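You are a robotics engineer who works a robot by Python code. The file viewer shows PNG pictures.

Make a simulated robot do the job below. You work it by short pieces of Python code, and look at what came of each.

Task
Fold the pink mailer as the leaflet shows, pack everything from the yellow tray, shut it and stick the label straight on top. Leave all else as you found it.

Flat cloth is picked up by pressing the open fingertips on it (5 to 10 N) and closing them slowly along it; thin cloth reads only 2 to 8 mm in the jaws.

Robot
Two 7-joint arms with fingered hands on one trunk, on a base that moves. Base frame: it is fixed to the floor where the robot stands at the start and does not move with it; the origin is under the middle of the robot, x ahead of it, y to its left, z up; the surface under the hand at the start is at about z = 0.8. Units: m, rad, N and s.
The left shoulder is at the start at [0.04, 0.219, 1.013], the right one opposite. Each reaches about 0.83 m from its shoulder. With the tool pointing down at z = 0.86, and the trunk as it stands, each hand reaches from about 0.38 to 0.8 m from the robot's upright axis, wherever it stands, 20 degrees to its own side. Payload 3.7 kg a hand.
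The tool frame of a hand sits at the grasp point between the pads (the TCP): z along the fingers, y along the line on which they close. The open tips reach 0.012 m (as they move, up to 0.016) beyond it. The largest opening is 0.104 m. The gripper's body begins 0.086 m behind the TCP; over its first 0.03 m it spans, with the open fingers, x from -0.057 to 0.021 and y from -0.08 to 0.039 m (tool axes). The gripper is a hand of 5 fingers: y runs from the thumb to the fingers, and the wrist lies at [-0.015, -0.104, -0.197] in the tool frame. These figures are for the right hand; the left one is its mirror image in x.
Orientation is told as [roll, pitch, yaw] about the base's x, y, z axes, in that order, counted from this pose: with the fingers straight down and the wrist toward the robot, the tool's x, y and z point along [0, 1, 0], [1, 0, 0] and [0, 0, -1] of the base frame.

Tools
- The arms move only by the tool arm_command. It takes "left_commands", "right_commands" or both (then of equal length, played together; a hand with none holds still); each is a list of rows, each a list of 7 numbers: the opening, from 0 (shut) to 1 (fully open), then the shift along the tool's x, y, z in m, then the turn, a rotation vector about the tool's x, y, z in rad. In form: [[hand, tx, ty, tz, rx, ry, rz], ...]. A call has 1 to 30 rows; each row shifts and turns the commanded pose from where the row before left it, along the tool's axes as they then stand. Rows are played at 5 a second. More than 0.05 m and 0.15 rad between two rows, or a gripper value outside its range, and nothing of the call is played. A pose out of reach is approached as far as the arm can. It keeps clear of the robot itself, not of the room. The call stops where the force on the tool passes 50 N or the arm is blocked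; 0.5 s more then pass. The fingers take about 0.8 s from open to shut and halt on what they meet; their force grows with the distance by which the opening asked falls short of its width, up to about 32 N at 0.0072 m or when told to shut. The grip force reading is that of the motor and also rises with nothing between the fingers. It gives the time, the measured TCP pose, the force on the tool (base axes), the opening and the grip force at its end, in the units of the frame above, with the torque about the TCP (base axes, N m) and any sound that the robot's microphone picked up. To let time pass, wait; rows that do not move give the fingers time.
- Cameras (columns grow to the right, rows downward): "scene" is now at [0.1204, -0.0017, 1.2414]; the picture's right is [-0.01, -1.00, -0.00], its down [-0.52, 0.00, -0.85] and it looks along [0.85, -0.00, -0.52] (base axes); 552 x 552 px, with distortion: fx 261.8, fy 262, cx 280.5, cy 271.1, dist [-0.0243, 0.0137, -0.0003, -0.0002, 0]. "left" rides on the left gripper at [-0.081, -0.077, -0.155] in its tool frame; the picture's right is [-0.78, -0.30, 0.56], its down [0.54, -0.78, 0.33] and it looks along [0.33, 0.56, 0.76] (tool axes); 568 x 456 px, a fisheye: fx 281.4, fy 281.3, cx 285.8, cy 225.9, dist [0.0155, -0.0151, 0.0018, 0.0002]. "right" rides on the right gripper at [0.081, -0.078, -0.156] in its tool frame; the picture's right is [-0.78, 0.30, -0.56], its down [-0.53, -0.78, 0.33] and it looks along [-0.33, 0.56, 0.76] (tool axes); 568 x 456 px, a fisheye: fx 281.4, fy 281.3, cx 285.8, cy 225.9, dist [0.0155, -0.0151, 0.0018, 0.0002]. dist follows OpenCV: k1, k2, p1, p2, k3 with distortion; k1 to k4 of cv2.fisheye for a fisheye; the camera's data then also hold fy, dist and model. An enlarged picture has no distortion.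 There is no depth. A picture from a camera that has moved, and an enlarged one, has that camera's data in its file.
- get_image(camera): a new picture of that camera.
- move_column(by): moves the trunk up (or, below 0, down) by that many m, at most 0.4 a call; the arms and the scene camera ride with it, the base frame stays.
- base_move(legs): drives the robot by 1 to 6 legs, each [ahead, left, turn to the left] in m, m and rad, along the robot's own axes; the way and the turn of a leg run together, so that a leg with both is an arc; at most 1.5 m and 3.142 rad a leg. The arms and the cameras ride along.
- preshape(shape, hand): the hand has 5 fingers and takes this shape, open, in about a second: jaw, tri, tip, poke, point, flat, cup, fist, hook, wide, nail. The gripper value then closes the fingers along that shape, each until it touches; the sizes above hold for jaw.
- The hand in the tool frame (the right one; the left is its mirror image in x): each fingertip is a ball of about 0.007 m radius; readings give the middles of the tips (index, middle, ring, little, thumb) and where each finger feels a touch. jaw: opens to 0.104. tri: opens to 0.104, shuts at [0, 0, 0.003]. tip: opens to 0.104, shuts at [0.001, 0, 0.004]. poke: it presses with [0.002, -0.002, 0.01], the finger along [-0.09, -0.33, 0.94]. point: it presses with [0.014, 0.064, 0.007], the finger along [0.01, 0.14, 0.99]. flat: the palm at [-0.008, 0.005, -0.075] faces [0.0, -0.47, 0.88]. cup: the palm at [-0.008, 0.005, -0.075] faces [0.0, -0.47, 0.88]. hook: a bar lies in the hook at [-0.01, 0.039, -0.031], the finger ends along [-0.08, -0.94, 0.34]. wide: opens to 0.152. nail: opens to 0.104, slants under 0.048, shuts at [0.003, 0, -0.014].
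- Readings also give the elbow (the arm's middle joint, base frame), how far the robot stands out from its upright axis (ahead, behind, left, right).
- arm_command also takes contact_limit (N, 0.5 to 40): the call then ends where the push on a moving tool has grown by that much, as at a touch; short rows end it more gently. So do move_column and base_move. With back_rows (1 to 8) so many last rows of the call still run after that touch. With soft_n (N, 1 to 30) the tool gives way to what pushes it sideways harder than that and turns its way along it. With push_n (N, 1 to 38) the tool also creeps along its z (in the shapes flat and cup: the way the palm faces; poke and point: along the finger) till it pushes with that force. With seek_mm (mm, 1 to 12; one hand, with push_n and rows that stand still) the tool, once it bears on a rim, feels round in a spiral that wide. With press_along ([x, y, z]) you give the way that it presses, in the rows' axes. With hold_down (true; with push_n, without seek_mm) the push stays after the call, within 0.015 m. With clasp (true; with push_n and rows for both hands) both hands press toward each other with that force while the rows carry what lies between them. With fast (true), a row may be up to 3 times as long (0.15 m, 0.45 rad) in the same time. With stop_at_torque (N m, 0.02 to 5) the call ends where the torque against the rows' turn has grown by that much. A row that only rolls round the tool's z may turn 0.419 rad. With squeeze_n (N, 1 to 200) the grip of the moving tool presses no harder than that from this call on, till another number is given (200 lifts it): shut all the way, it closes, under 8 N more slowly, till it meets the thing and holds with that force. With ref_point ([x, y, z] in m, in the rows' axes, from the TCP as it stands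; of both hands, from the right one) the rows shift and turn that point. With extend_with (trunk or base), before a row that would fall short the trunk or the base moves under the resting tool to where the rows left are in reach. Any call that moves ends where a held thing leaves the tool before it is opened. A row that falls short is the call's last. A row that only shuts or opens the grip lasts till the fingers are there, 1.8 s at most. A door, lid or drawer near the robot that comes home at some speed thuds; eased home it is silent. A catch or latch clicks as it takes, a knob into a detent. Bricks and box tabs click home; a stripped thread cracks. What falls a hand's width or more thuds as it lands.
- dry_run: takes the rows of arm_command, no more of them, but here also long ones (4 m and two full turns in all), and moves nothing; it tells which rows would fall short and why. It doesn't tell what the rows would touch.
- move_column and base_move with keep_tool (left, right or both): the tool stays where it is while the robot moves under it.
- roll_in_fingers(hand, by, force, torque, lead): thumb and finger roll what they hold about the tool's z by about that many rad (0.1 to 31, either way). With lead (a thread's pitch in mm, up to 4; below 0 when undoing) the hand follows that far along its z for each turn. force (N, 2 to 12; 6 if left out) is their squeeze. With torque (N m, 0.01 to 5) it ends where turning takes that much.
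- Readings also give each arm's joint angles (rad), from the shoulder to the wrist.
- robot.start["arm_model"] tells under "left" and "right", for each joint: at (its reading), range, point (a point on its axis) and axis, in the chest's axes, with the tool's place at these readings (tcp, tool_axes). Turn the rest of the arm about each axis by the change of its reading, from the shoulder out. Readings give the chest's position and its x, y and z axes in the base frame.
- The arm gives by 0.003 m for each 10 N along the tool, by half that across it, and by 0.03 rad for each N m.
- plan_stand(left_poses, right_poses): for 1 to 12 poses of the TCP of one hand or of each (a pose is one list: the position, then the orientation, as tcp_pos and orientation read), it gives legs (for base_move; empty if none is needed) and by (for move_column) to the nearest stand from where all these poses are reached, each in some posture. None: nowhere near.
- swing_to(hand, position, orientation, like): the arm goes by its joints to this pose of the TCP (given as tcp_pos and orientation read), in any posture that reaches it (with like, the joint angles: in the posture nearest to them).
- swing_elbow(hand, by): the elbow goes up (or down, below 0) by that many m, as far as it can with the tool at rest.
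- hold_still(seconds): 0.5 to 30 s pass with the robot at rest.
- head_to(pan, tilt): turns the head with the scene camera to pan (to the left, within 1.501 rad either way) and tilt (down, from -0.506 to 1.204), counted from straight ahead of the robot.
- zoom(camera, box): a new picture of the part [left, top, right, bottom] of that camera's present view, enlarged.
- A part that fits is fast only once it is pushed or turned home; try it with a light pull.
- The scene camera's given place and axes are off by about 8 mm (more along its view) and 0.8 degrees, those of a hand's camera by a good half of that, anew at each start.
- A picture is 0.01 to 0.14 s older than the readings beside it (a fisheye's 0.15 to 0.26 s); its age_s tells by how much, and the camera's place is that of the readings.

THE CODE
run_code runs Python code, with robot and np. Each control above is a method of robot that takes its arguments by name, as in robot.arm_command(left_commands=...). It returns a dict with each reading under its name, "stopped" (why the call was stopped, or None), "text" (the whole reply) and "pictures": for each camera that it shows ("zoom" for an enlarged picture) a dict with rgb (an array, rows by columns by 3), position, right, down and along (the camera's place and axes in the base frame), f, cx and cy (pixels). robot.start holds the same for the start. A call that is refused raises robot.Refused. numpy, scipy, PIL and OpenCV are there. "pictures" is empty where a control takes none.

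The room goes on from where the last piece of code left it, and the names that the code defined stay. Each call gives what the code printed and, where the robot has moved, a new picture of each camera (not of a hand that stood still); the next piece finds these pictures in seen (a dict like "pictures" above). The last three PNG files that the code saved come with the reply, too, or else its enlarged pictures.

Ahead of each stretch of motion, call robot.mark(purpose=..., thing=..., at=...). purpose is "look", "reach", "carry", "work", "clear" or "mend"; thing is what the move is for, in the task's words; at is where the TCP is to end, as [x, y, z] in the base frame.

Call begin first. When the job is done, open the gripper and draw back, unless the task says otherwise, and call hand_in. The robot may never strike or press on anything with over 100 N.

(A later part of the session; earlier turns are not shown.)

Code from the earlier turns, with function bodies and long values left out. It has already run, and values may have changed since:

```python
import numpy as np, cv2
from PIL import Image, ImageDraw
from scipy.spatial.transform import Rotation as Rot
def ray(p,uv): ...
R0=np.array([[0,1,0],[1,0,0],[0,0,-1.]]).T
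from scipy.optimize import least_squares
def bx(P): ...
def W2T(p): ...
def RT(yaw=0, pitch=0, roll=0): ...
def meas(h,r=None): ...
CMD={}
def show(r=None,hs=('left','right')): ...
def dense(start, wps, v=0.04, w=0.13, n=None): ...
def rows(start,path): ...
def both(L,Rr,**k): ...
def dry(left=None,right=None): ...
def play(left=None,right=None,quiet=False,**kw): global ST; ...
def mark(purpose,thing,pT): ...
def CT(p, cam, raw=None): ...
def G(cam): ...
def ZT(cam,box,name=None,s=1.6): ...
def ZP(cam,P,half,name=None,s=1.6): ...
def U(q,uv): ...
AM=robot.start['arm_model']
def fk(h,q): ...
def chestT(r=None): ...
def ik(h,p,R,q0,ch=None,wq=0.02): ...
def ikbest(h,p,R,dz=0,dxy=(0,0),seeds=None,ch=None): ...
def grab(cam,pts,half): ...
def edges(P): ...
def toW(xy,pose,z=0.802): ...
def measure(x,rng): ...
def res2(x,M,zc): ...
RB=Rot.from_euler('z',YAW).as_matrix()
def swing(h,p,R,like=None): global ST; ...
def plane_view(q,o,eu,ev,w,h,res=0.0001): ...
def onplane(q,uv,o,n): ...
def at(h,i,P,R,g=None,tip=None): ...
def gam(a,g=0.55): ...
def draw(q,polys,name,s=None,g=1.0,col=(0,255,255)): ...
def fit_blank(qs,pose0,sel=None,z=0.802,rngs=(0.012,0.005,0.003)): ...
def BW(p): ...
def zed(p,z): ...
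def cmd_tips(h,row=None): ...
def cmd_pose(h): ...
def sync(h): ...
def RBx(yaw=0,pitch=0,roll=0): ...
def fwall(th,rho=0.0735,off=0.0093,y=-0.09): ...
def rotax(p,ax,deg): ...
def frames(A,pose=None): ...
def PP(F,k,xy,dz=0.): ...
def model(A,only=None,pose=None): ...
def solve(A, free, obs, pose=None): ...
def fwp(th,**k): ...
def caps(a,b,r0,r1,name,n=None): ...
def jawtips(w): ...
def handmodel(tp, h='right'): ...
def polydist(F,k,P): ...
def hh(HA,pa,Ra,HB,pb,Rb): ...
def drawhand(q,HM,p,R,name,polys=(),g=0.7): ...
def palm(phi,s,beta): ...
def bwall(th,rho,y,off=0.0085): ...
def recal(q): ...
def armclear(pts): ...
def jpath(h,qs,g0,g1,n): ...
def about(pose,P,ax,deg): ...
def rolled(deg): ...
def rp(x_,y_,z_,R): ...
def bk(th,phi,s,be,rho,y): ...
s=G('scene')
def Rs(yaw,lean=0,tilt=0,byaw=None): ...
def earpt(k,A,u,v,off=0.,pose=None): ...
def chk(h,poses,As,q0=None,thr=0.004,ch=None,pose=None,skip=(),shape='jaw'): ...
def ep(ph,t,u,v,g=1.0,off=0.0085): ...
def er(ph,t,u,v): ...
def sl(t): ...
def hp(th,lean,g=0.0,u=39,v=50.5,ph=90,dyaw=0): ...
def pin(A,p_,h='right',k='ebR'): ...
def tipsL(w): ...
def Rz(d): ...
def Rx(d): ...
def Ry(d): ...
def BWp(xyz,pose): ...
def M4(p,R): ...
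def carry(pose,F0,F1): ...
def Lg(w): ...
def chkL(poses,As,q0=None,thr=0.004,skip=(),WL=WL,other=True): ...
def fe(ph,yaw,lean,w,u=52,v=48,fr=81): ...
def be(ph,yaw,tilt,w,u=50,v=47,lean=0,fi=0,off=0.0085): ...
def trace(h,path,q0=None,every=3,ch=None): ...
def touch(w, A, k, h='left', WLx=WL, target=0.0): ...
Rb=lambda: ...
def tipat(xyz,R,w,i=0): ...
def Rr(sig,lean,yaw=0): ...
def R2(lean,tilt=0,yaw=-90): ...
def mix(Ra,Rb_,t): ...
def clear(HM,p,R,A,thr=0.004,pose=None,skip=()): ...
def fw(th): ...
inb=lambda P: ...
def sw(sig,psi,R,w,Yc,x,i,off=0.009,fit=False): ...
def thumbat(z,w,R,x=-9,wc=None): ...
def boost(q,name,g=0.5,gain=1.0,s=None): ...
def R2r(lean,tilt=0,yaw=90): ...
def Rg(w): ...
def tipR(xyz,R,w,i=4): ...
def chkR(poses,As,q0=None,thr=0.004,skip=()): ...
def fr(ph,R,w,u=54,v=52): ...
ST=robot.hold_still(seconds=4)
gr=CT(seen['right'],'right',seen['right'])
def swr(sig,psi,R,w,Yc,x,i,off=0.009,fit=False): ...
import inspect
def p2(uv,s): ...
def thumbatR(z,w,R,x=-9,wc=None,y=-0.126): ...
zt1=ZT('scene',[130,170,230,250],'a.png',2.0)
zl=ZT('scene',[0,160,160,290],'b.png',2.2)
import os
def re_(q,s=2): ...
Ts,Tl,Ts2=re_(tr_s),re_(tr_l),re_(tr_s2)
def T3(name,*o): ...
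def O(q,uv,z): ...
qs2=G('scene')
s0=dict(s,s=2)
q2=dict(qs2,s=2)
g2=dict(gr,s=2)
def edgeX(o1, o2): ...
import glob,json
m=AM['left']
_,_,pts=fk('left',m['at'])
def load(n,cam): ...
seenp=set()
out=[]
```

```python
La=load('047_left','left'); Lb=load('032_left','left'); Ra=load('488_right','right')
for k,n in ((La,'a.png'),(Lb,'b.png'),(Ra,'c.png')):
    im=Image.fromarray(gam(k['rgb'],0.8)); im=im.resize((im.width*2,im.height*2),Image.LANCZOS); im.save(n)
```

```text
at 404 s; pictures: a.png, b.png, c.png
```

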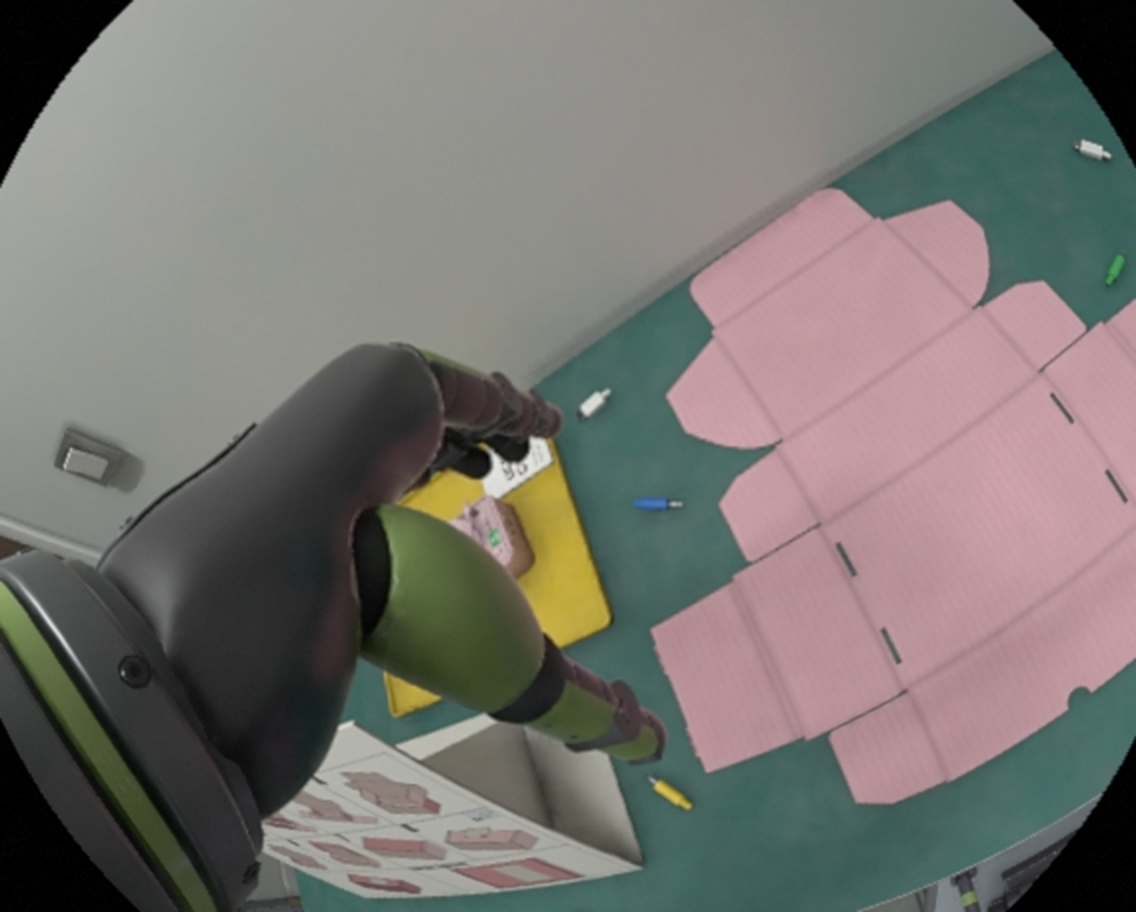

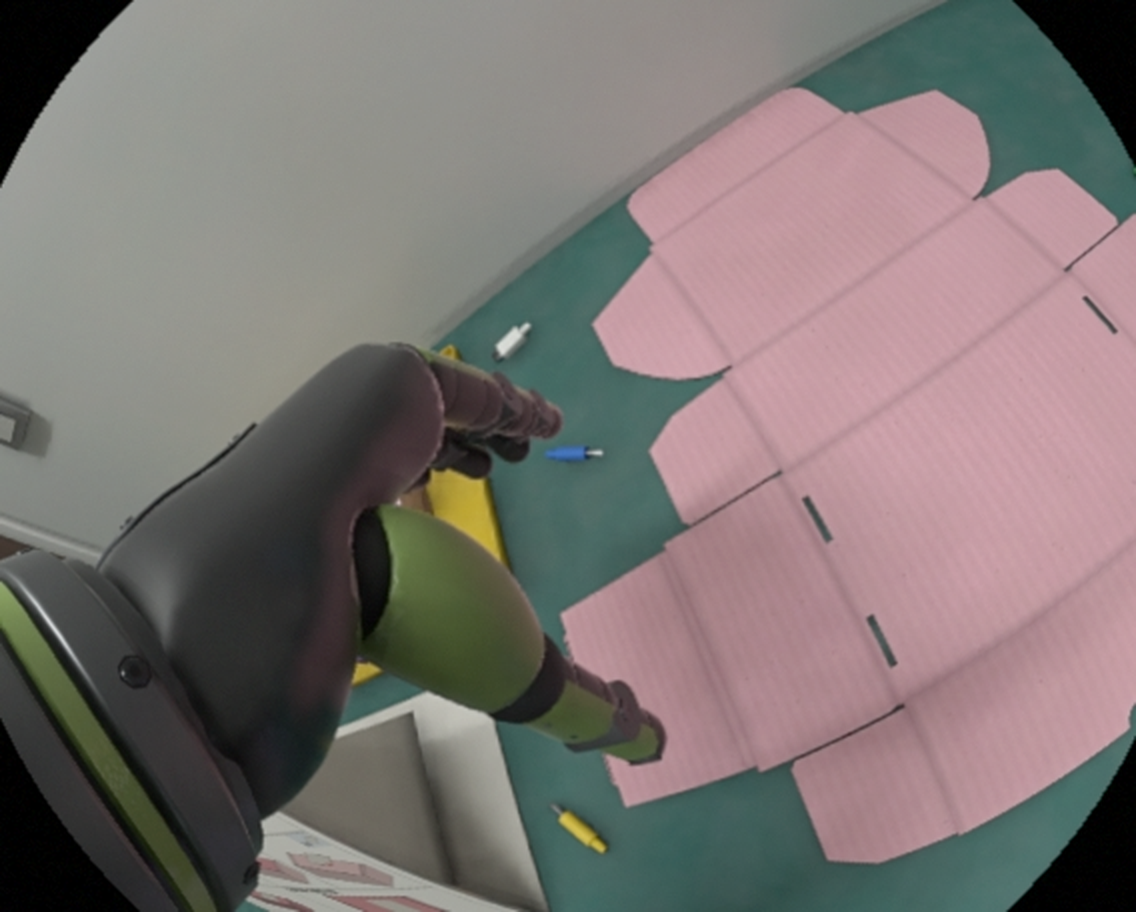

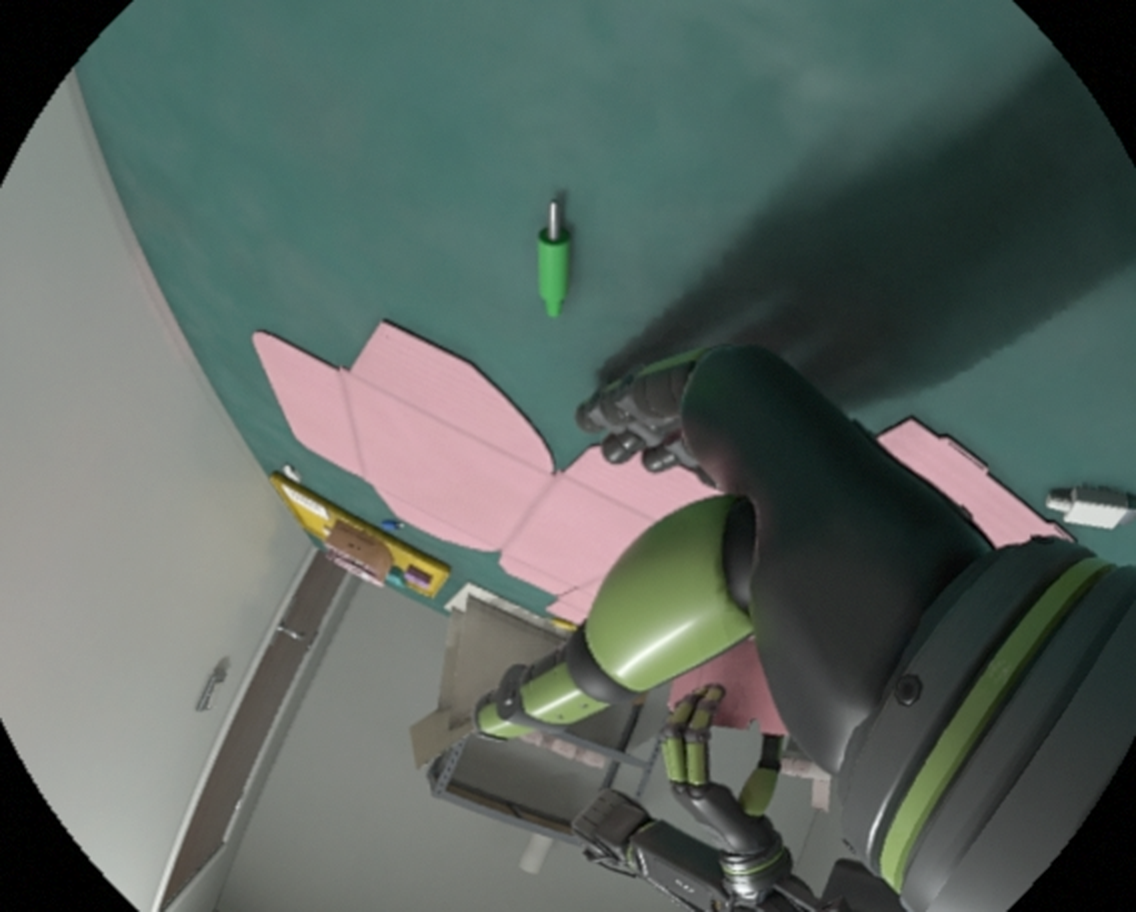

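```python
zl['s']=2.2
LT=T3('leaf top right',(Ts2,(236,135)),(zt1,(130,88)),(La,(352,722)),(Ra,(418,769)))
LB=T3('leaf bottom right',(zl,(1187,1012)),(La,(643,866)))
print('bottom left',O(La,(366,897),0.803),'gusset',O(Lb,(413,713),0.803),O(Ts,(190,948),0.803))
LEAF=(np.array([LB[0],0.369,0.80]),np.array([LT[0],0.371,LT[2]]))
def leafd(P):
    # distance of points to the leaflet (sheet and the wedge under it)
    a,b=LEAF; u=(b-a)*[1,0,1]; L=np.linalg.norm(u); u=u/L
    t=np.clip((P-a)@u,0,L); C=a+t[:,None]*u; C[:,1]=np.clip(P[:,1],0.369,0.83); d1=np.linalg.norm(P-C,axis=1)
    a2=np.array([0.055,0,0.80]); b2=a+u*L*0.8; u=(b2-a2)*[1,0,1]; L=np.linalg.norm(u); u=u/L
    t=np.clip((P-a2)@u,0,L); C=a2+t[:,None]*u; C[:,1]=np.clip(P[:,1],0.46,0.74); d2=np.linalg.norm(P-C,axis=1)
    return np.minimum(d1,d2)
def chest(X,Y,th,z): return np.array([X,Y,z]),Rz(th)
def armpts(pts):
    P=np.vstack([np.linspace(pts[1],pts[3],10),np.linspace(pts[3],pts[5],12)]); r=np.r_[np.full(10,0.062),np.linspace(0.06,0.045,12)]
    return P,r
RG=np.array(AM['left']['range'])
def ikswivel(h,p,R,ch,sw,seeds):
    cp,cR=ch; pc=cR.T@(p-cp); Rc=cR.T@R; rg=np.array(AM[h]['range']); best=None
    S=fk(h,AM[h]['at'])[2][1]; Wp=pc+Rc@np.array([0.015 if h=='left' else -0.015,-0.104,-0.197]); u=(Wp-S)/np.linalg.norm(Wp-S)
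    side=np.cross([0,0,1],u)*(1 if h=='left' else -1); side/=np.linalg.norm(side); up=np.array([0,0,1])-u*u[2]; up/=np.linalg.norm(up)
    nrm=-side*np.sin(np.radians(sw))+up*np.cos(np.radians(sw)); e=side*np.cos(np.radians(sw))+up*np.sin(np.radians(sw))
    for q0 in seeds:
        def f(q):
            a,b,pts=fk(h,q); v=pts[3]-S; v=v-u*(v@u); return np.r_[(a-pc)*10,Rot.from_matrix(Rc.T@b).as_rotvec()*2,(v/np.linalg.norm(v)-e)*0.3]
        s_=least_squares(f,np.clip(q0,rg[:,0]+.01,rg[:,1]-.01),bounds=(rg[:,0],rg[:,1]))
        if best is None or s_.cost<best.cost-1e-6: best=s_
        if best.cost<1e-6: break
    a,b,pts=fk(h,best.x); return best.x,best.cost,pts@cR.T+cp
ITEMS={'usb':((0.175,0.58,0.81),(0,60,90)),'stick':((0.129,0.474,0.81),(60,90)),'record':((0.259,0.55,0.81),(0,)),'speaker':((0.22,0.435,0.82),(0,90)),'guide':((0.313,0.37,0.81),(0,))}
sd=[np.array([1.2,1.5,-1.2,1.2,0,0,0.5]),np.array([1.5,1.5,-1.5,1.2,-1,0.6,1.5]),np.array([1.5,1.5,-1.5,1.2,1,-0.6,-1.0])]
for th,Ya in ((-55,0.25),(-55,0.35)):
    ch=chest(-0.485,Ya,th,1.225); print('stand',th,Ya,'shoulder',(ch[0]+ch[1]@[0.039,0.22,0]).round(3))
    for nm,(p,yaws) in ITEMS.items():
        for yw in yaws:
            for sw_ in (20,50,80):
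                q,c,pts=ikswivel('left',np.array(p),RT(yw),ch,sw_,sd); P,r=armpts(pts)
                print(f'  {nm} yaw{yw} sw{sw_} c{c:.3f}',q.round(2),'elb',(pts[3]*1000).round(),'leaf %.0f'%((leafd(P)-r).min()*1000))
```

```text
leaf top right [  19.6  371.7 1063. ] [1.  1.8 2.  4.3]
leaf bottom right [-131.5  375.   801.7] [0.4 0.4]
bottom left [-123.8  796.2  803. ] gusset [ 50.1 451.  803. ] [ 49.7 451.3 803. ]
stand -55 0.25 shoulder [-0.282  0.344  1.225]
  usb yaw0 sw20 c0.000 [ 1.82  2.24 -2.32  1.44  1.08 -0.4   0.57] elb [-173.  637. 1166.] leaf -42
  usb yaw0 sw50 c0.000 [ 1.36  2.01 -2.34  1.44  0.43 -0.12  1.62] elb [-112.  612. 1237.] leaf -42
  usb yaw0 sw80 c0.000 [ 0.5   1.81 -1.92  1.44  2.1   0.3   0.36] elb [ -46.  552. 1273.] leaf -24
  usb yaw60 sw20 c0.000 [ 1.91  2.03 -2.45  1.5   0.71 -1.13  1.95] elb [-111.  606. 1168.] leaf -40
  usb yaw60 sw50 c0.000 [ 1.1   1.79 -2.07  1.5   0.92 -0.86  2.25] elb [ -55.  566. 1240.] leaf -9
  usb yaw60 sw80 c0.000 [-0.49  1.83 -0.91  1.5   1.06 -0.55  2.56] elb [  -4.  489. 1278.] leaf 13
  usb yaw90 sw20 c0.002 [ 1.93  1.82 -2.57  1.32 -2.08  1.3  -0.82] elb [ -62.  569. 1185.] leaf -7
  usb yaw90 sw50 c0.000 [ 0.84  1.65 -1.79  1.3   1.33 -1.09  2.41] elb [ -27.  533. 1226.] leaf 19
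  usb yaw90 sw80 c0.000 [-0.9   1.85 -0.49  1.3   1.73 -0.76  2.42] elb [  11.  462. 1260.] leaf 42
  stick yaw60 sw20 c0.000 [ 1.93  1.9  -2.57  1.8   0.69 -1.35  2.3 ] elb [ -79.  584. 1177.] leaf -40
  stick yaw60 sw50 c0.000 [ 0.23  1.72 -1.22  1.8   0.88 -1.07  2.6 ] elb [ -23.  526. 1253.] leaf -26
  stick yaw60 sw80 c0.000 [-0.85  2.01 -0.51  1.8   0.99 -0.73  2.92] elb [  17.  425. 1295.] leaf -12
  stick yaw90 sw20 c0.002 [ 1.84  1.67 -2.57  1.61 -2.01  1.4  -0.46] elb [ -31.  538. 1204.] leaf -8
  stick yaw90 sw50 c0.000 [-0.62  1.71 -0.34  1.6   1.33 -1.18  2.77] elb [  -3.  494. 1246.] leaf 10
  stick yaw90 sw80 c0.000 [-1.01  2.06 -0.35  1.6   1.66 -0.8   2.8 ] elb [  25.  400. 1285.] leaf 24
  record yaw0 sw20 c0.000 [ 2.05  1.99 -2.52  1.14  1.32 -0.41  0.42] elb [ -97.  593. 1157.] leaf -28
  record yaw0 sw50 c0.000 [ 1.5   1.77 -2.44  1.14  1.68 -0.12  0.49] elb [ -54.  565. 1214.] leaf 3
  record yaw0 sw80 c0.000 [-0.43  1.7  -0.98  1.14  1.57  0.18  1.04] elb [ -12.  510. 1243.] leaf 27
  speaker yaw0 sw20 c0.000 [ 1.92  1.94 -2.47  1.56  0.7  -0.61  1.21] elb [ -88.  591. 1175.] leaf -26
  speaker yaw0 sw50 c0.000 [ 0.65  1.74 -1.62  1.56  0.47 -0.39  1.88] elb [ -36.  543. 1251.] leaf 6
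  speaker yaw0 sw80 c0.000 [-0.69  1.92 -0.69  1.56 -0.23 -0.34  2.99] elb [   7.  457. 1290.] leaf 23
  speaker yaw90 sw20 c0.000 [ 0.57  1.37 -1.08  1.17  1.13 -1.51  2.42] elb [-1.000e+00  4.790e+02  1.163e+03] leaf 14
  speaker yaw90 sw50 c0.000 [ 1.67  1.3  -2.57  1.17  1.51 -1.24  2.49] elb [  21.  438. 1218.] leaf 52
  speaker yaw90 sw80 c0.013 [ 1.65  1.27 -2.57  1.14  1.54 -1.25  2.47] elb [  23.  430. 1217.] leaf 53
  guide yaw0 sw20 c0.000 [ 0.1   1.38 -0.61  1.12  0.97 -0.56  1.03] elb [ -16.  502. 1156.] leaf 2
  guide yaw0 sw50 c0.000 [ 1.61  1.38 -2.56  1.12  1.1  -0.31  1.37] elb [  13.  462. 1212.] leaf 44
  guide yaw0 sw80 c0.011 [ 1.6   1.35 -2.57  1.09  1.16 -0.31  1.34] elb [  15.  455. 1211.] leaf 45
stand -55 0.35 shoulder [-0.282  0.444  1.225]
  usb yaw0 sw20 c0.000 [ 1.83  2.12 -2.4   1.66  0.63 -0.57  1.16] elb [-137.  722. 1171.] leaf -49
  usb yaw0 sw50 c0.000 [ 1.13  1.87 -2.12  1.66  0.24 -0.39  1.97] elb [ -72.  682. 1249.] leaf -33
  usb yaw0 sw80 c0.000 [-0.27  1.84 -1.13  1.66 -0.39 -0.42  3.  ] elb [ -13.  601. 1288.] leaf -14
  usb yaw60 sw20 c0.001 [ 1.9   1.78 -2.57  1.62  0.81 -1.23  2.25] elb [ -53.  661. 1192.] leaf -19
  usb yaw60 sw50 c0.000 [-0.1   1.69 -0.87  1.61  0.98 -1.    2.45] elb [ -14.  614. 1246.] leaf 4
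  usb yaw60 sw80 c0.000 [-0.93  2.   -0.44  1.61  1.16 -0.66  2.7 ] elb [  20.  521. 1286.] leaf 20
  usb yaw90 sw20 c0.000 [-0.49  1.39 -0.05  1.39  1.04 -1.5   2.48] elb [ -33.  631. 1165.] leaf -7
  usb yaw90 sw50 c0.001 [ 1.74  1.51 -2.57  1.38  1.3  -1.28  2.57] elb [  -5.  598. 1214.] leaf 23
  usb yaw90 sw80 c0.019 [ 1.71  1.48 -2.57  1.36  1.33 -1.27  2.57] elb [  -0.  590. 1214.] leaf 25
  stick yaw60 sw20 c0.000 [-0.21  1.44 -0.42  1.79  0.81 -1.49  2.49] elb [ -22.  618. 1172.] leaf -37
  stick yaw60 sw50 c0.003 [ 1.75  1.45 -2.57  1.79  0.95 -1.32  2.64] elb [   3.  583. 1218.] leaf -21
  stick yaw60 sw80 c0.025 [ 1.74  1.43 -2.57  1.77  0.97 -1.32  2.65] elb [   7.  576. 1218.] leaf -20
  stick yaw90 sw20 c0.000 [ 0.57  1.4  -1.16  1.58  1.15 -1.6   2.79] elb [  -3.  585. 1169.] leaf -9
  stick yaw90 sw50 c0.001 [ 1.73  1.31 -2.57  1.57  1.39 -1.35  2.87] elb [  20.  542. 1223.] leaf 14
  stick yaw90 sw80 c0.020 [ 1.72  1.29 -2.57  1.56  1.41 -1.35  2.87] elb [  22.  536. 1223.] leaf 15
  record yaw0 sw20 c0.002 [ 1.91  1.8  -2.57  1.35  0.86 -0.44  1.17] elb [ -57.  666. 1189.] leaf -5
  record yaw0 sw50 c0.000 [ 0.68  1.66 -1.63  1.34  0.71 -0.28  1.62] elb [ -25.  631. 1230.] leaf 18
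  record yaw0 sw80 c0.000 [-0.86  1.85 -0.49  1.34 -0.27 -0.19  3.  ] elb [  10.  563. 1263.] leaf 40
  speaker yaw0 sw20 c0.002 [ 1.87  1.63 -2.57  1.63  0.6  -0.7   1.65] elb [ -24.  628. 1207.] leaf 0
  speaker yaw0 sw50 c0.000 [-0.72  1.76 -0.23  1.62  0.53 -0.56  2.02] elb [   3.  581. 1254.] leaf 18
  speaker yaw0 sw80 c0.000 [-1.    2.11 -0.34  1.62  0.16 -0.42  2.82] elb [  25.  485. 1294.] leaf 28
  speaker yaw90 sw20 c0.000 [ 1.08  1.19 -1.61  1.09  1.23 -1.57  2.53] elb [  22.  509. 1160.] leaf 22
  speaker yaw90 sw50 c0.000 [ 1.61  1.06 -2.54  1.09  1.67 -1.29  2.57] elb [  35.  464. 1216.] leaf 57
  speaker yaw90 sw80 c0.011 [ 1.61  1.03 -2.57  1.07  1.7  -1.29  2.55] elb [  35.  455. 1215.] leaf 57
  guide yaw0 sw20 c0.000 [ 0.86  1.27 -1.39  1.1   0.89 -0.67  1.25] elb [  11.  544. 1155.] leaf 13
  guide yaw0 sw50 c0.000 [ 1.58  1.17 -2.52  1.1   1.08 -0.43  1.55] elb [  30.  499. 1211.] leaf 51
  guide yaw0 sw80 c0.010 [ 1.59  1.14 -2.57  1.08  1.13 -0.43  1.54] elb [  32.  491. 1212.] leaf 53
at 404 s; pictures: none, as the robot has not moved
```

```python
sdr=[np.array([1.0,0.8,-1.0,1.2,1.2,-0.9,-0.9]),np.array([1.0,0.8,-1.0,1.2,0.5,-0.9,0.5]),np.array([0.5,1.3,-0.5,1.2,1.5,-0.9,0.0])]
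def RL(yaw,lean=0,tilt=0): return Rz(yaw)@Rx(-lean)@Ry(-tilt)@R0   # right hand: lean>0 moves the wrist to the index side
print((RL(0,20)@np.array([0,0,-1.])).round(2),(RL(0,0,20)@np.array([0,0,-1.])).round(2))
ITEMS={'usb':((0.175,0.58,0.81),((90,0),(90,15))),'stick':((0.129,0.474,0.81),((90,0),)),'record':((0.259,0.563,0.81),((90,15),(90,25),(0,-10))),'speaker':((0.22,0.435,0.82),((0,0),(0,-15),(90,10))),'guide':((0.313,0.37,0.81),((0,0),(90,20))),'box':((0.07,-0.06,0.81),((0,0),(90,10)))}
for th,Ya,zc in ((50,0.36,1.12),(55,0.42,1.12)):
    ch=chest(-0.505,Ya,th,zc); print('stand',th,Ya,'shoulder',(ch[0]+ch[1]@[0.039,-0.22,0]).round(3))
    for nm,(p,yaws) in ITEMS.items():
        for yw,ln in yaws:
            for sw_ in (-40,0):
                q,c,pts=ikswivel('right',np.array(p),RL(yw,ln),ch,sw_,sdr); P,r=armpts(pts)
                print(f'  {nm} yaw{yw} lean{ln} sw{sw_} c{c:.3f}',q.round(2),'elb',(pts[3]*1000).round().astype(int),'leaf %.0f'%((leafd(P)-r).min()*1000))
```

```text
[0.   0.34 0.94] [-0.34  0.    0.94]
stand 50 0.36 shoulder [-0.311  0.248  1.12 ]
  usb yaw90 lean0 sw-40 c0.000 [ 0.92  0.72 -0.54  0.93  1.32 -1.23 -0.83] elb [-26 278 986] leaf 4
  usb yaw90 lean0 sw0 c0.000 [ 1.28  0.88 -1.43  0.93  1.95 -0.91 -0.86] elb [  -1  259 1061] leaf 6
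  usb yaw90 lean15 sw-40 c0.000 [ 0.74  0.75 -0.44  1.25  1.06 -1.11 -0.73] elb [-40 247 958] leaf 8
  usb yaw90 lean15 sw0 c0.000 [ 1.22  0.99 -1.4   1.25  1.54 -0.71 -0.59] elb [  -2  224 1059] leaf 6
  stick yaw90 lean0 sw-40 c0.000 [ 0.42  0.89 -0.1   1.44  1.31 -1.35 -0.74] elb [-61 169 945] leaf 59
  stick yaw90 lean0 sw0 c0.000 [ 0.94  1.26 -1.11  1.44  1.83 -0.87 -0.73] elb [ -23  134 1060] leaf 60
  record yaw90 lean15 sw-40 c0.000 [ 1.02  0.7  -0.58  0.7   1.27 -1.05 -1.11] elb [ -20  293 1006] leaf -1
  record yaw90 lean15 sw0 c0.000 [ 1.29  0.82 -1.43  0.7   1.93 -0.81 -1.12] elb [  -2  278 1060] leaf 4
  record yaw90 lean25 sw-40 c0.000 [ 0.86  0.74 -0.49  0.97  1.09 -0.95 -1.01] elb [-30 264 977] leaf 16
  record yaw90 lean25 sw0 c0.000 [ 1.23  0.92 -1.39  0.97  1.63 -0.62 -0.91] elb [  -2  244 1055] leaf 19
  record yaw0 lean-10 sw-40 c0.000 [ 0.9   0.67 -0.57  1.03  0.42 -1.2   1.04] elb [-34 290 975] leaf -13
  record yaw0 lean-10 sw0 c0.000 [ 1.28  0.84 -1.45  1.03  0.87 -0.99  1.35] elb [  -2  272 1058] leaf -14
  speaker yaw0 lean0 sw-40 c0.000 [ 0.51  0.84 -0.23  1.51  0.37 -1.48  0.93] elb [-55 193 944] leaf 22
  speaker yaw0 lean0 sw0 c0.000 [ 1.11  1.19 -1.28  1.51  0.78 -1.21  1.35] elb [ -13  160 1065] leaf 21
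  speaker yaw0 lean-15 sw-40 c0.000 [ 0.32  0.88 -0.04  1.57  0.52 -1.28  0.99] elb [-73 156 934] leaf 47
  speaker yaw0 lean-15 sw0 c0.000 [ 0.83  1.29 -1.02  1.57  0.8  -0.96  1.43] elb [ -29  120 1060] leaf 47
  speaker yaw90 lean10 sw-40 c0.000 [ 0.55  0.94 -0.13  1.17  1.31 -1.27 -1.03] elb [-43 174 970] leaf 93
  speaker yaw90 lean10 sw0 c0.000 [ 1.02  1.24 -1.16  1.17  1.9  -0.88 -1.04] elb [ -19  142 1066] leaf 98
  guide yaw0 lean0 sw-40 c0.000 [ 0.65  0.9  -0.24  1.08  0.47 -1.21  0.67] elb [-36 197 974] leaf 78
  guide yaw0 lean0 sw0 c0.000 [ 1.1   1.16 -1.24  1.08  0.92 -0.97  0.98] elb [ -11  168 1061] leaf 84
  guide yaw90 lean20 sw-40 c0.000 [ 0.76  0.97 -0.25  0.72  1.41 -1.14 -1.49] elb [ -24  190 1002] leaf 112
  guide yaw90 lean20 sw0 c0.000 [ 1.07  1.15 -1.18  0.72  2.1  -0.9  -1.55] elb [ -12  170 1058] leaf 124
  box yaw0 lean0 sw-40 c0.011 [ 2.06  2.57 -1.79  1.61  1.21 -1.04 -0.07] elb [-312  -43  997] leaf 277
  box yaw0 lean0 sw0 c0.000 [ 1.79  2.55 -1.88  1.66  1.35 -0.76  0.03] elb [-323  -62 1060] leaf 277
  box yaw90 lean10 sw-40 c0.000 [ 2.36  2.27 -1.66  0.94  1.52 -1.82 -1.98] elb [-202  -16  986] leaf 271
  box yaw90 lean10 sw0 c0.000 [ 1.89  2.2  -1.92  0.94  2.13 -1.51 -2.07] elb [-213  -46 1061] leaf 277
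stand 55 0.42 shoulder [-0.302  0.326  1.12 ]
  usb yaw90 lean0 sw-40 c0.000 [ 0.57  0.9  -0.18  1.19  1.33 -1.31 -0.83] elb [-30 286 964] leaf 3
  usb yaw90 lean0 sw0 c0.000 [ 1.04  1.2  -1.19  1.19  1.92 -0.91 -0.85] elb [   0  258 1061] leaf 7
  usb yaw90 lean15 sw-40 c0.000 [ 0.37  0.89 -0.05  1.46  1.1  -1.18 -0.77] elb [-50 260 941] leaf 3
  usb yaw90 lean15 sw0 c0.000 [ 0.86  1.28 -1.04  1.46  1.53 -0.71 -0.62] elb [  -8  227 1059] leaf 3
  stick yaw90 lean0 sw-40 c0.000 [ 0.01  0.93  0.37  1.55  1.36 -1.42 -0.82] elb [-81 195 936] leaf 49
  stick yaw90 lean0 sw0 c0.000 [-0.25  1.38  0.08  1.55  1.86 -0.92 -0.85] elb [ -46  152 1060] leaf 52
  record yaw90 lean15 sw-40 c0.000 [ 0.67  0.92 -0.23  1.    1.26 -1.14 -1.09] elb [-21 297 979] leaf 3
  record yaw90 lean15 sw0 c0.000 [ 1.08  1.16 -1.22  1.    1.87 -0.8  -1.08] elb [   3  272 1060] leaf 10
  record yaw90 lean25 sw-40 c0.000 [ 0.49  0.91 -0.11  1.2   1.11 -1.03 -1.04] elb [-36 275 957] leaf 13
  record yaw90 lean25 sw0 c0.000 [ 0.93  1.22 -1.1   1.2   1.61 -0.63 -0.92] elb [  -4  246 1055] leaf 18
  record yaw0 lean-10 sw-40 c0.000 [ 0.56  0.86 -0.23  1.3   0.45 -1.26  0.98] elb [-36 296 952] leaf -11
  record yaw0 lean-10 sw0 c0.000 [ 1.07  1.16 -1.24  1.3   0.83 -1.    1.37] elb [   2  269 1058] leaf -11
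  speaker yaw0 lean0 sw-40 c0.000 [ 0.1   0.91  0.23  1.66  0.42 -1.47  0.83] elb [-74 212 933] leaf 15
  speaker yaw0 lean0 sw0 c0.000 [ 0.16  1.4  -0.34  1.66  0.77 -1.17  1.28] elb [ -32  171 1065] leaf 14
  speaker yaw0 lean-15 sw-40 c0.000 [-0.09  0.89  0.43  1.68  0.6  -1.26  0.86] elb [-97 183 927] leaf 39
  speaker yaw0 lean-15 sw0 c0.001 [ 2.26  1.67 -2.57  1.69  0.87 -0.8   1.43] elb [ -48  140 1094] leaf 38
  speaker yaw90 lean10 sw-40 c0.000 [ 0.13  1.01  0.34  1.27  1.37 -1.34 -1.12] elb [-58 203 962] leaf 77
  speaker yaw90 lean10 sw0 c0.000 [ 0.01  1.4  -0.13  1.27  1.94 -0.92 -1.15] elb [ -36  164 1066] leaf 86
  guide yaw0 lean0 sw-40 c0.000 [ 0.25  1.    0.21  1.2   0.53 -1.21  0.56] elb [-49 221 963] leaf 63
  guide yaw0 lean0 sw0 c0.000 [ 0.41  1.37 -0.53  1.2   0.94 -0.93  0.9 ] elb [ -25  186 1061] leaf 72
  guide yaw90 lean20 sw-40 c0.000 [ 0.38  1.1   0.17  0.78  1.45 -1.22 -1.58] elb [-31 222 997] leaf 80
  guide yaw90 lean20 sw0 c0.000 [ 0.55  1.34 -0.64  0.78  2.13 -0.96 -1.65] elb [ -20  198 1058] leaf 102
  box yaw0 lean0 sw-40 c0.012 [ 2.49  2.57 -1.32  1.3   0.91 -1.46 -0.59] elb [-240   89  920] leaf 220
  box yaw0 lean0 sw0 c0.003 [ 1.64  2.57 -1.91  1.35  1.82 -0.66 -0.39] elb [-296   10 1095] leaf 250
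  box yaw90 lean10 sw-40 c0.001 [ 2.05  2.01 -1.87  0.13  1.94 -1.79 -2.49] elb [-121   73 1062] leaf 212
  box yaw90 lean10 sw0 c0.001 [ 2.26  1.97 -0.29  0.13  0.15 -1.88 -2.55] elb [-121   73 1062] leaf 212
at 404 s; pictures: none, as the robot has not moved
```

```python
L1,L2=0.3178,0.2935
def elbow(S,Wp,sw,h='right'):
    d=np.linalg.norm(Wp-S)
    if d>L1+L2-0.008: return None
    u=(Wp-S)/d; a=(d*d+L1*L1-L2*L2)/(2*d); r=np.sqrt(L1*L1-a*a)
    side=np.cross([0,0,1],u)*(1 if h=='left' else -1); side/=np.linalg.norm(side); up=np.array([0,0,1])-u*u[2]; up/=np.linalg.norm(up)
    return S+u*a+r*(side*np.cos(np.radians(sw))+up*np.sin(np.radians(sw)))
def armP(S,E,Wp): return np.vstack([np.linspace(S,E,10),np.linspace(E,Wp,14)]),np.r_[np.full(10,0.052),np.full(14,0.047)]
HMo=handmodel(jawtips(0.1),'right')
def score(S,p,R,sws=(-45,-10)):
    Wp=p+R@np.array([-0.015,-0.104,-0.197]); m=1
    for sw_ in sws:
        E=elbow(S,Wp,sw_)
        if E is None: return -1
        P,r=armP(S,E,Wp); m=min(m,(leafd(P)-r).min(),(P[:,2]-r-0.81).min()+0.01)
    return min(m,(leafd(p+HMo[0]@R.T)-HMo[1]).min())
for Sx in (-0.335,-0.31):
  for Sy in (0.12,0.16,0.2,0.24,0.28):
    for Sz in (1.0,1.08):
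        S=np.array([Sx,Sy,Sz]); o=[]
        for nm,p,tl in (('usb',(0.175,0.58,0.812),(0,5)),('record',(0.259,0.563,0.811),(0,))):
            b=max((score(S,np.array(p),RL(yw,ln,t)),yw,ln,t) for yw in (90,) for ln in range(-10,45,5) for t in tl)
            o.append(f'{nm} {b[0]*1000:.0f} {b[1:]}')
        print(S,o)
# natural swivel so far
for h in('left','right'):
    _,_,pts=fk(h,ST[h+'_joint angles']); S,E,Wp=pts[1],pts[3],pts[5]; u=(Wp-S)/np.linalg.norm(Wp-S)
    side=np.cross([0,0,1],u)*(1 if h=='left' else -1); side/=np.linalg.norm(side); up=np.array([0,0,1])-u*u[2]; up/=np.linalg.norm(up)
    print(h,np.degrees(np.arctan2((E-S)@up,(E-S)@side)))
```

```text
[-0.335  0.12   1.   ] ['usb 19 (90, 15, 5)', 'record 28 (90, 40, 0)']
[-0.335  0.12   1.08 ] ['usb 7 (90, 15, 5)', 'record 7 (90, 40, 0)']
[-0.335  0.16   1.   ] ['usb 30 (90, 10, 5)', 'record 35 (90, 40, 0)']
[-0.335  0.16   1.08 ] ['usb 16 (90, 15, 5)', 'record 19 (90, 40, 0)']
[-0.335  0.2    1.   ] ['usb 33 (90, 10, 5)', 'record 40 (90, 35, 0)']
[-0.335  0.2    1.08 ] ['usb 19 (90, 10, 5)', 'record 23 (90, 40, 0)']
[-0.335  0.24   1.   ] ['usb 36 (90, 5, 5)', 'record 38 (90, 30, 0)']
[-0.335  0.24   1.08 ] ['usb 20 (90, 10, 5)', 'record 23 (90, 40, 0)']
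[-0.335  0.28   1.   ] ['usb 35 (90, 5, 5)', 'record 37 (90, 30, 0)']
[-0.335  0.28   1.08 ] ['usb 17 (90, 10, 5)', 'record 20 (90, 40, 0)']
[-0.31  0.12  1.  ] ['usb 37 (90, 5, 5)', 'record 46 (90, 35, 0)']
[-0.31  0.12  1.08] ['usb 25 (90, 10, 5)', 'record 31 (90, 40, 0)']
[-0.31  0.16  1.  ] ['usb 48 (90, 5, 5)', 'record 52 (90, 30, 0)']
[-0.31  0.16  1.08] ['usb 33 (90, 10, 5)', 'record 36 (90, 35, 0)']
[-0.31  0.2   1.  ] ['usb 53 (90, 0, 5)', 'record 54 (90, 25, 0)']
[-0.31  0.2   1.08] ['usb 37 (90, 5, 5)', 'record 40 (90, 35, 0)']
[-0.31  0.24  1.  ] ['usb 50 (90, 0, 5)', 'record 48 (90, 25, 0)']
[-0.31  0.24  1.08] ['usb 37 (90, 5, 5)', 'record 39 (90, 35, 0)']
[-0.31  0.28  1.  ] ['usb 41 (90, 0, 5)', 'record 39 (90, 25, 0)']
[-0.31  0.28  1.08] ['usb 34 (90, 5, 5)', 'record 36 (90, 35, 0)']
left 11.575637906714173
right -27.176960908682428
at 404 s; pictures: none, as the robot has not moved
```

```python
for th in (45,52):
    S=np.array([-0.505,0,0])+Rz(th)@[0.039,-0.22,0]; Ya=0.19-S[1]; ch=chest(-0.505,Ya,th,1.06); print('th',th,'axis Y %.3f'%Ya,'shoulder',(ch[0]+ch[1]@[0.039,-0.22,0]).round(3))
    for bx,by in ((0.08,-0.04),(0.08,-0.08),(0.03,-0.06),(0.03,-0.10)):
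        for yw,ln,dy in ((90,20,0.02),(0,0,0.0),(0,0,-0.07)):
            for sw_ in (-15,):
                q,c,pts=ikswivel('right',np.array([bx,by+dy,0.812]),RL(yw,ln),ch,sw_,sdr+[np.array([2.0,2.3,-1.7,1.3,1.5,-1.4,-1.2])])
                print(f'  box {bx} {by} yaw{yw} lean{ln} dy{dy} c{c:.3f}',q.round(2),'elb',(pts[3]*1000).round().astype(int))
print(np.round(AM['right']['range'],2))
```

```text
th 45 axis Y 0.318 shoulder [-0.322  0.19   1.06 ]
  box 0.08 -0.04 yaw90 lean20 dy0.02 c0.000 [ 1.99  2.28 -1.78  1.5   1.95 -1.36 -1.71] elb [-266 -111  980]
  box 0.08 -0.04 yaw0 lean0 dy0.0 c0.000 [ 1.96  2.42 -1.78  1.89  1.13 -1.09  0.3 ] elb [-310 -114  972]
  box 0.08 -0.04 yaw0 lean0 dy-0.07 c0.000 [ 1.93  2.43 -1.71  1.68  1.29 -1.05  0.04] elb [-316 -116  978]
  box 0.08 -0.08 yaw90 lean20 dy0.02 c0.000 [ 1.97  2.26 -1.75  1.35  1.98 -1.43 -1.83] elb [-262 -111  985]
  box 0.08 -0.08 yaw0 lean0 dy0.0 c0.000 [ 1.94  2.43 -1.74  1.77  1.22 -1.06  0.15] elb [-315 -115  975]
  box 0.08 -0.08 yaw0 lean0 dy-0.07 c0.000 [ 1.92  2.42 -1.68  1.53  1.38 -1.04 -0.12] elb [-313 -117  983]
  box 0.03 -0.06 yaw90 lean20 dy0.02 c0.000 [ 1.94  2.43 -1.72  1.6   1.97 -1.4  -1.75] elb [-314 -115  977]
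  box 0.03 -0.06 yaw0 lean0 dy0.0 c0.000 [ 1.87  2.57 -1.73  1.98  1.2  -1.05  0.23] elb [-361 -115  983]
  box 0.03 -0.06 yaw0 lean0 dy-0.07 c0.000 [ 1.86  2.57 -1.67  1.74  1.37 -1.03 -0.04] elb [-362 -115  986]
  box 0.03 -0.1 yaw90 lean20 dy0.02 c0.000 [ 1.93  2.4  -1.69  1.45  1.99 -1.47 -1.86] elb [-308 -116  982]
  box 0.03 -0.1 yaw0 lean0 dy0.0 c0.001 [ 1.84  2.57 -1.7   1.85  1.31 -1.02  0.08] elb [-363 -116  990]
  box 0.03 -0.1 yaw0 lean0 dy-0.07 c0.000 [ 1.89  2.56 -1.64  1.6   1.43 -1.05 -0.2 ] elb [-358 -114  980]
th 52 axis Y 0.295 shoulder [-0.308  0.19   1.06 ]
  box 0.08 -0.04 yaw90 lean20 dy0.02 c0.000 [ 1.93  2.43 -1.7   1.55  1.95 -1.36 -1.7 ] elb [-266 -113  978]
  box 0.08 -0.04 yaw0 lean0 dy0.0 c0.000 [ 1.89  2.57 -1.72  1.93  1.14 -1.08  0.31] elb [-308 -116  977]
  box 0.08 -0.04 yaw0 lean0 dy-0.07 c0.001 [ 1.83  2.57 -1.67  1.7   1.33 -1.02  0.05] elb [-311 -120  993]
  box 0.08 -0.08 yaw90 lean20 dy0.02 c0.000 [ 1.91  2.42 -1.67  1.4   1.98 -1.43 -1.82] elb [-262 -114  983]
  box 0.08 -0.08 yaw0 lean0 dy0.0 c0.001 [ 1.84  2.57 -1.69  1.8   1.26 -1.03  0.18] elb [-311 -119  992]
  box 0.08 -0.08 yaw0 lean0 dy-0.07 c0.000 [ 1.86  2.57 -1.63  1.57  1.39 -1.04 -0.11] elb [-310 -118  986]
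  box 0.03 -0.06 yaw90 lean20 dy0.02 c0.001 [ 1.86  2.57 -1.67  1.63  2.01 -1.38 -1.76] elb [-310 -118  987]
  box 0.03 -0.06 yaw0 lean0 dy0.0 c0.039 [ 1.15  2.57 -1.82  1.98  1.4  -0.42  0.5 ] elb [-305 -111 1161]
  box 0.03 -0.06 yaw0 lean0 dy-0.07 c0.043 [ 1.12  2.57 -1.9   1.74  2.09 -0.35 -0.24] elb [-304 -109 1167]
  box 0.03 -0.1 yaw90 lean20 dy0.02 c0.000 [ 1.89  2.56 -1.63  1.49  1.99 -1.47 -1.86] elb [-308 -117  980]
  box 0.03 -0.1 yaw0 lean0 dy0.0 c0.044 [ 1.09  2.57 -1.87  1.85  1.81 -0.32  0.07] elb [-302 -106 1173]
  box 0.03 -0.1 yaw0 lean0 dy-0.07 c0.038 [ 1.22  2.57 -1.9   1.58  2.22 -0.48 -0.46] elb [-310 -116 1143]
[[-1.15  2.97]
 [-0.4   2.57]
 [-2.57  2.57]
 [ 0.03  2.51]
 [-2.86  2.86]
 [-2.01  2.01]
 [-3.    3.  ]]
at 404 s; pictures: none, as the robot has not moved
```

```python
sync('left'); sync('right')
print(CMD['left'][0],meas('left')[0],CMD['right'][0],meas('right')[0])
Lw=[[meas('left')[0]+np.array([0.003,0,0.016]),meas('left')[1],0.0]]
Rw=[[meas('right')[0]+np.array([0.003,0,0.016]),meas('right')[1],0.0]]
pl,pr=both(Lw,Rw,v=0.008)
mark('carry','pink mailer',pr[-1][0]+np.array([0.252,-0.068,-0.016]))
play(left=pl,right=pr,squeeze_n=20)
ZT('scene',[150,150,410,380],'a.png',1.8)
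```

```text
[-0.17961246  0.12863467  0.85635907] [-0.18157643  0.13045482  0.8588    ] [-0.16475957 -0.10229131  0.81923014] [-0.16283937 -0.10057854  0.8206    ]
t 404.8 stopped None
left pos [-178.9  129.7  875.5] ypr [-97.9   0.3  26.6] F [ 0.4 -1.8  0.1] Tq [-0.04 -0.01  0.22] w 0.0016 ff 20.5 elb [-451.  432. 1139.] q [1.553, 0.761, -1.834, 1.571, -1.143, 0.604, 1.808]
right pos [-160.1  -98.2  836.5] ypr [ 93.4  -0.1 -30.2] F [-0.8  1.2 -0.4] Tq [-0.16 -0.    0.12] w 0.0085 ff 20.1 elb [-480. -380.  992.] q [0.89, 0.627, -0.96, 1.518, 1.339, -0.932, -1.208]
  | left_touch: [[-0.0109, 0.0047, 0.0038], [0.0098, 0.0015, 0.0043], [0.0257, -0.0007, -0.0011], -, [-0.0027, -0.0057, 0.0032]]
  | right_touch: [[0.0059, 0.0056, 0.0026], [-0.0121, 0.0062, 0.0046], [-0.0266, 0.0067, 0.0], [-0.0434, 0.0071, -0.0125], [-0.0001, -0.0023, 0.0017]]
  | left joints allow a turn about the tool's z of: [4.363, -0.349]
  | right joints allow a turn about the tool's z of: [1.92, -2.793]
at 405 s; pictures: scene, right, left, a.png
```

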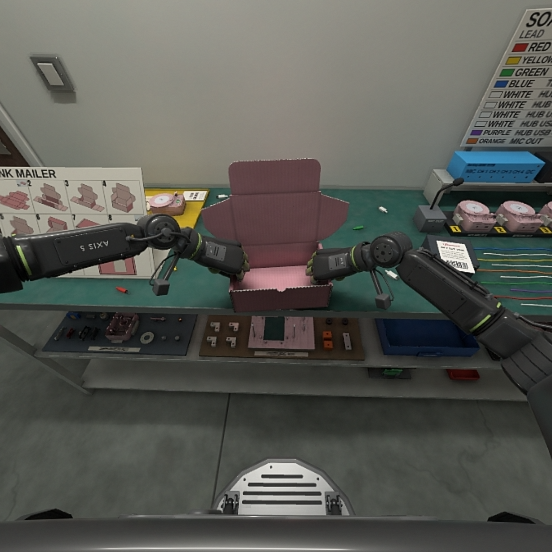

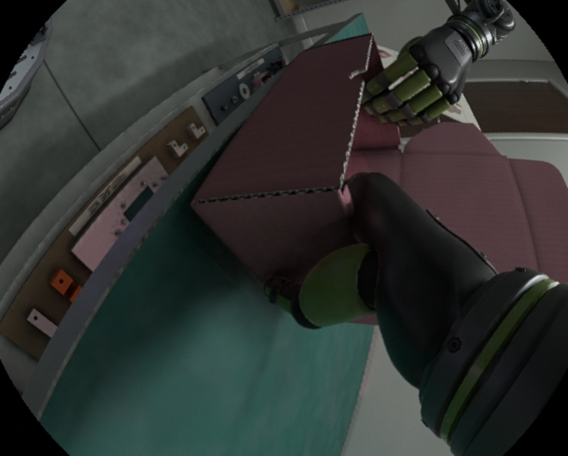

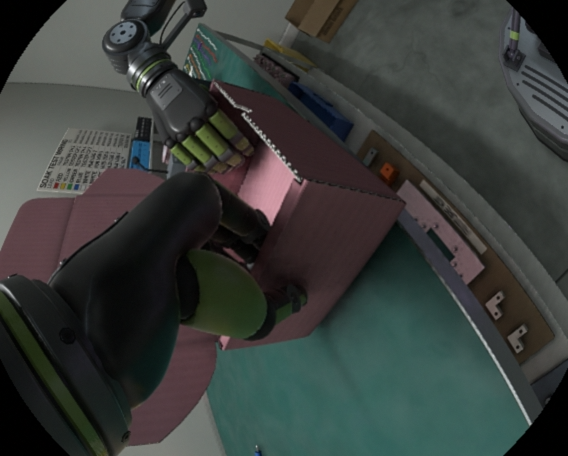

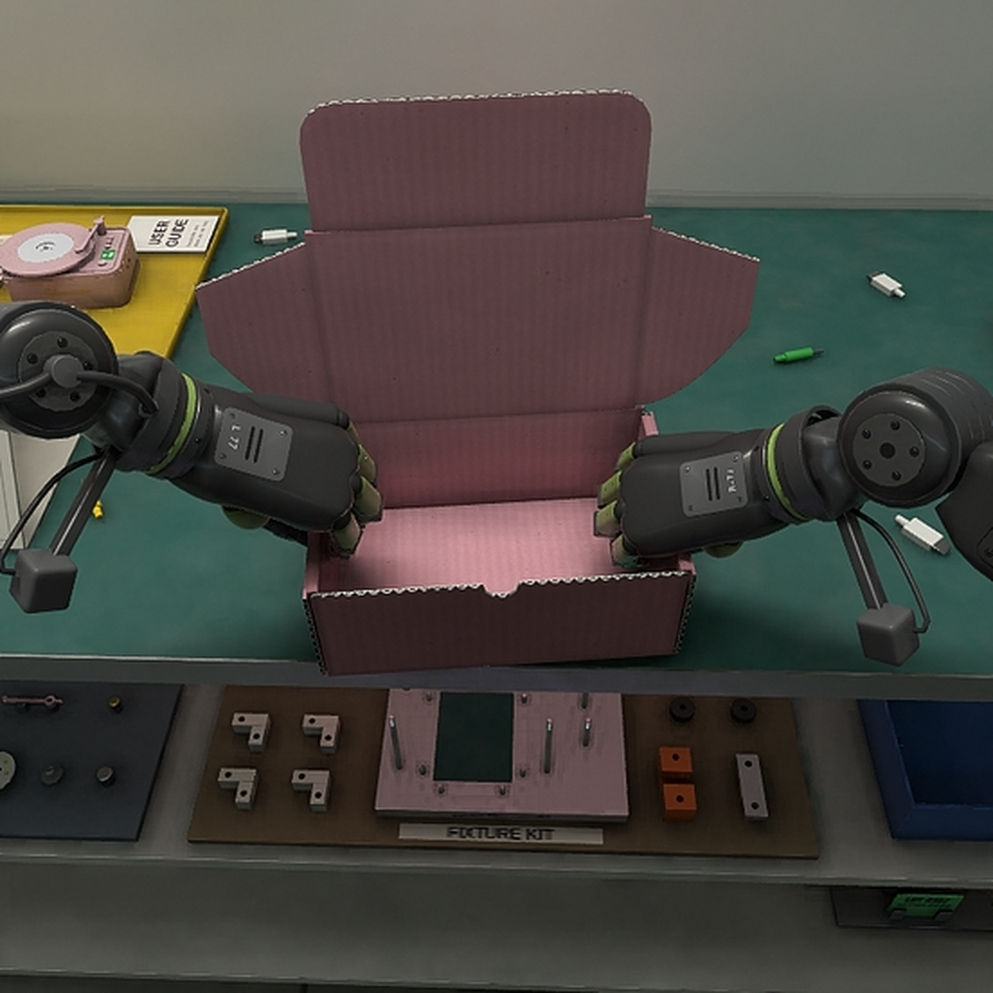

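```python
def axisT(r=None):
    r=r or ST; x,y,h=r['robot x, y, heading']; p=W2T([x,y,0]); return p[0],p[1],h+0.3236
def goto(X,Y,th=None,via=(),**kw):
    global ST
    x,y,h=axisT(); legs=[]
    for X_,Y_,t_ in list(via)+[(X,Y,th)]:
        t=h if t_ is None else np.radians(t_); d=Rz(-np.degrees(h))@np.array([X_-x,Y_-y,0]); dt=t-h
        if abs(dt)>1e-3:   # way and turn run together: an arc
            a,b=np.sin(dt)/dt,(1-np.cos(dt))/dt; d[:2]=np.linalg.solve([[a,-b],[b,a]],d[:2])
        legs.append([float(d[0]),float(d[1]),float(dt)]); x,y,h=X_,Y_,t
    print('legs',np.round(legs,3).tolist())
    ST=robot.base_move(legs=legs,**kw); sync('left'); sync('right'); x,y,h=axisT(); print('axis',round(x,4),round(y,4),round(np.degrees(h),2)); show()
print(axisT())
mark('carry','pink mailer',meas('right')[0]+np.array([0.222,-0.068,0]))
goto(-0.509,-0.058)
ZT('scene',[130,170,430,440],'a.png',1.8)
```

```text
(np.float64(-0.7317160894262283), np.float64(0.009333482015211643), 0.004599999999999993)
legs [[0.222, -0.068, 0.0]]
axis -0.512 -0.0544 0.26
t 407.3 stopped None
left pos [ 42.6  63.9 875.2] ypr [-98.2   0.6  26.5] F [0.6 0.8 0.7] Tq [ 0.02 -0.    0.05] w 0.0025 ff 19.9 elb [-226.  367. 1141.] q [1.553, 0.761, -1.836, 1.573, -1.143, 0.606, 1.808]
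right pos [  64.6 -166.7  837. ] ypr [ 93.3  -0.1 -30.2] F [-0.9  0.9  0.4] Tq [-0.11  0.01  0.08] w 0.0103 ff 20.0 elb [-253. -449.  990.] q [0.892, 0.627, -0.96, 1.517, 1.339, -0.932, -1.208]
  | left_touch: [[-0.0056, 0.0063, 0.0043], [0.01, 0.0024, 0.0043], [0.0257, 0.0005, 0.0008], -, [0.0006, -0.0051, 0.0027]]
  | right_touch: [[0.0055, 0.006, 0.0025], [-0.0108, 0.0056, 0.0026], [-0.0272, 0.006, -0.0002], [-0.043, 0.0061, -0.0128], [0.0006, -0.0036, 0.0014]]
at 407 s; pictures: scene, right, left, a.png
```

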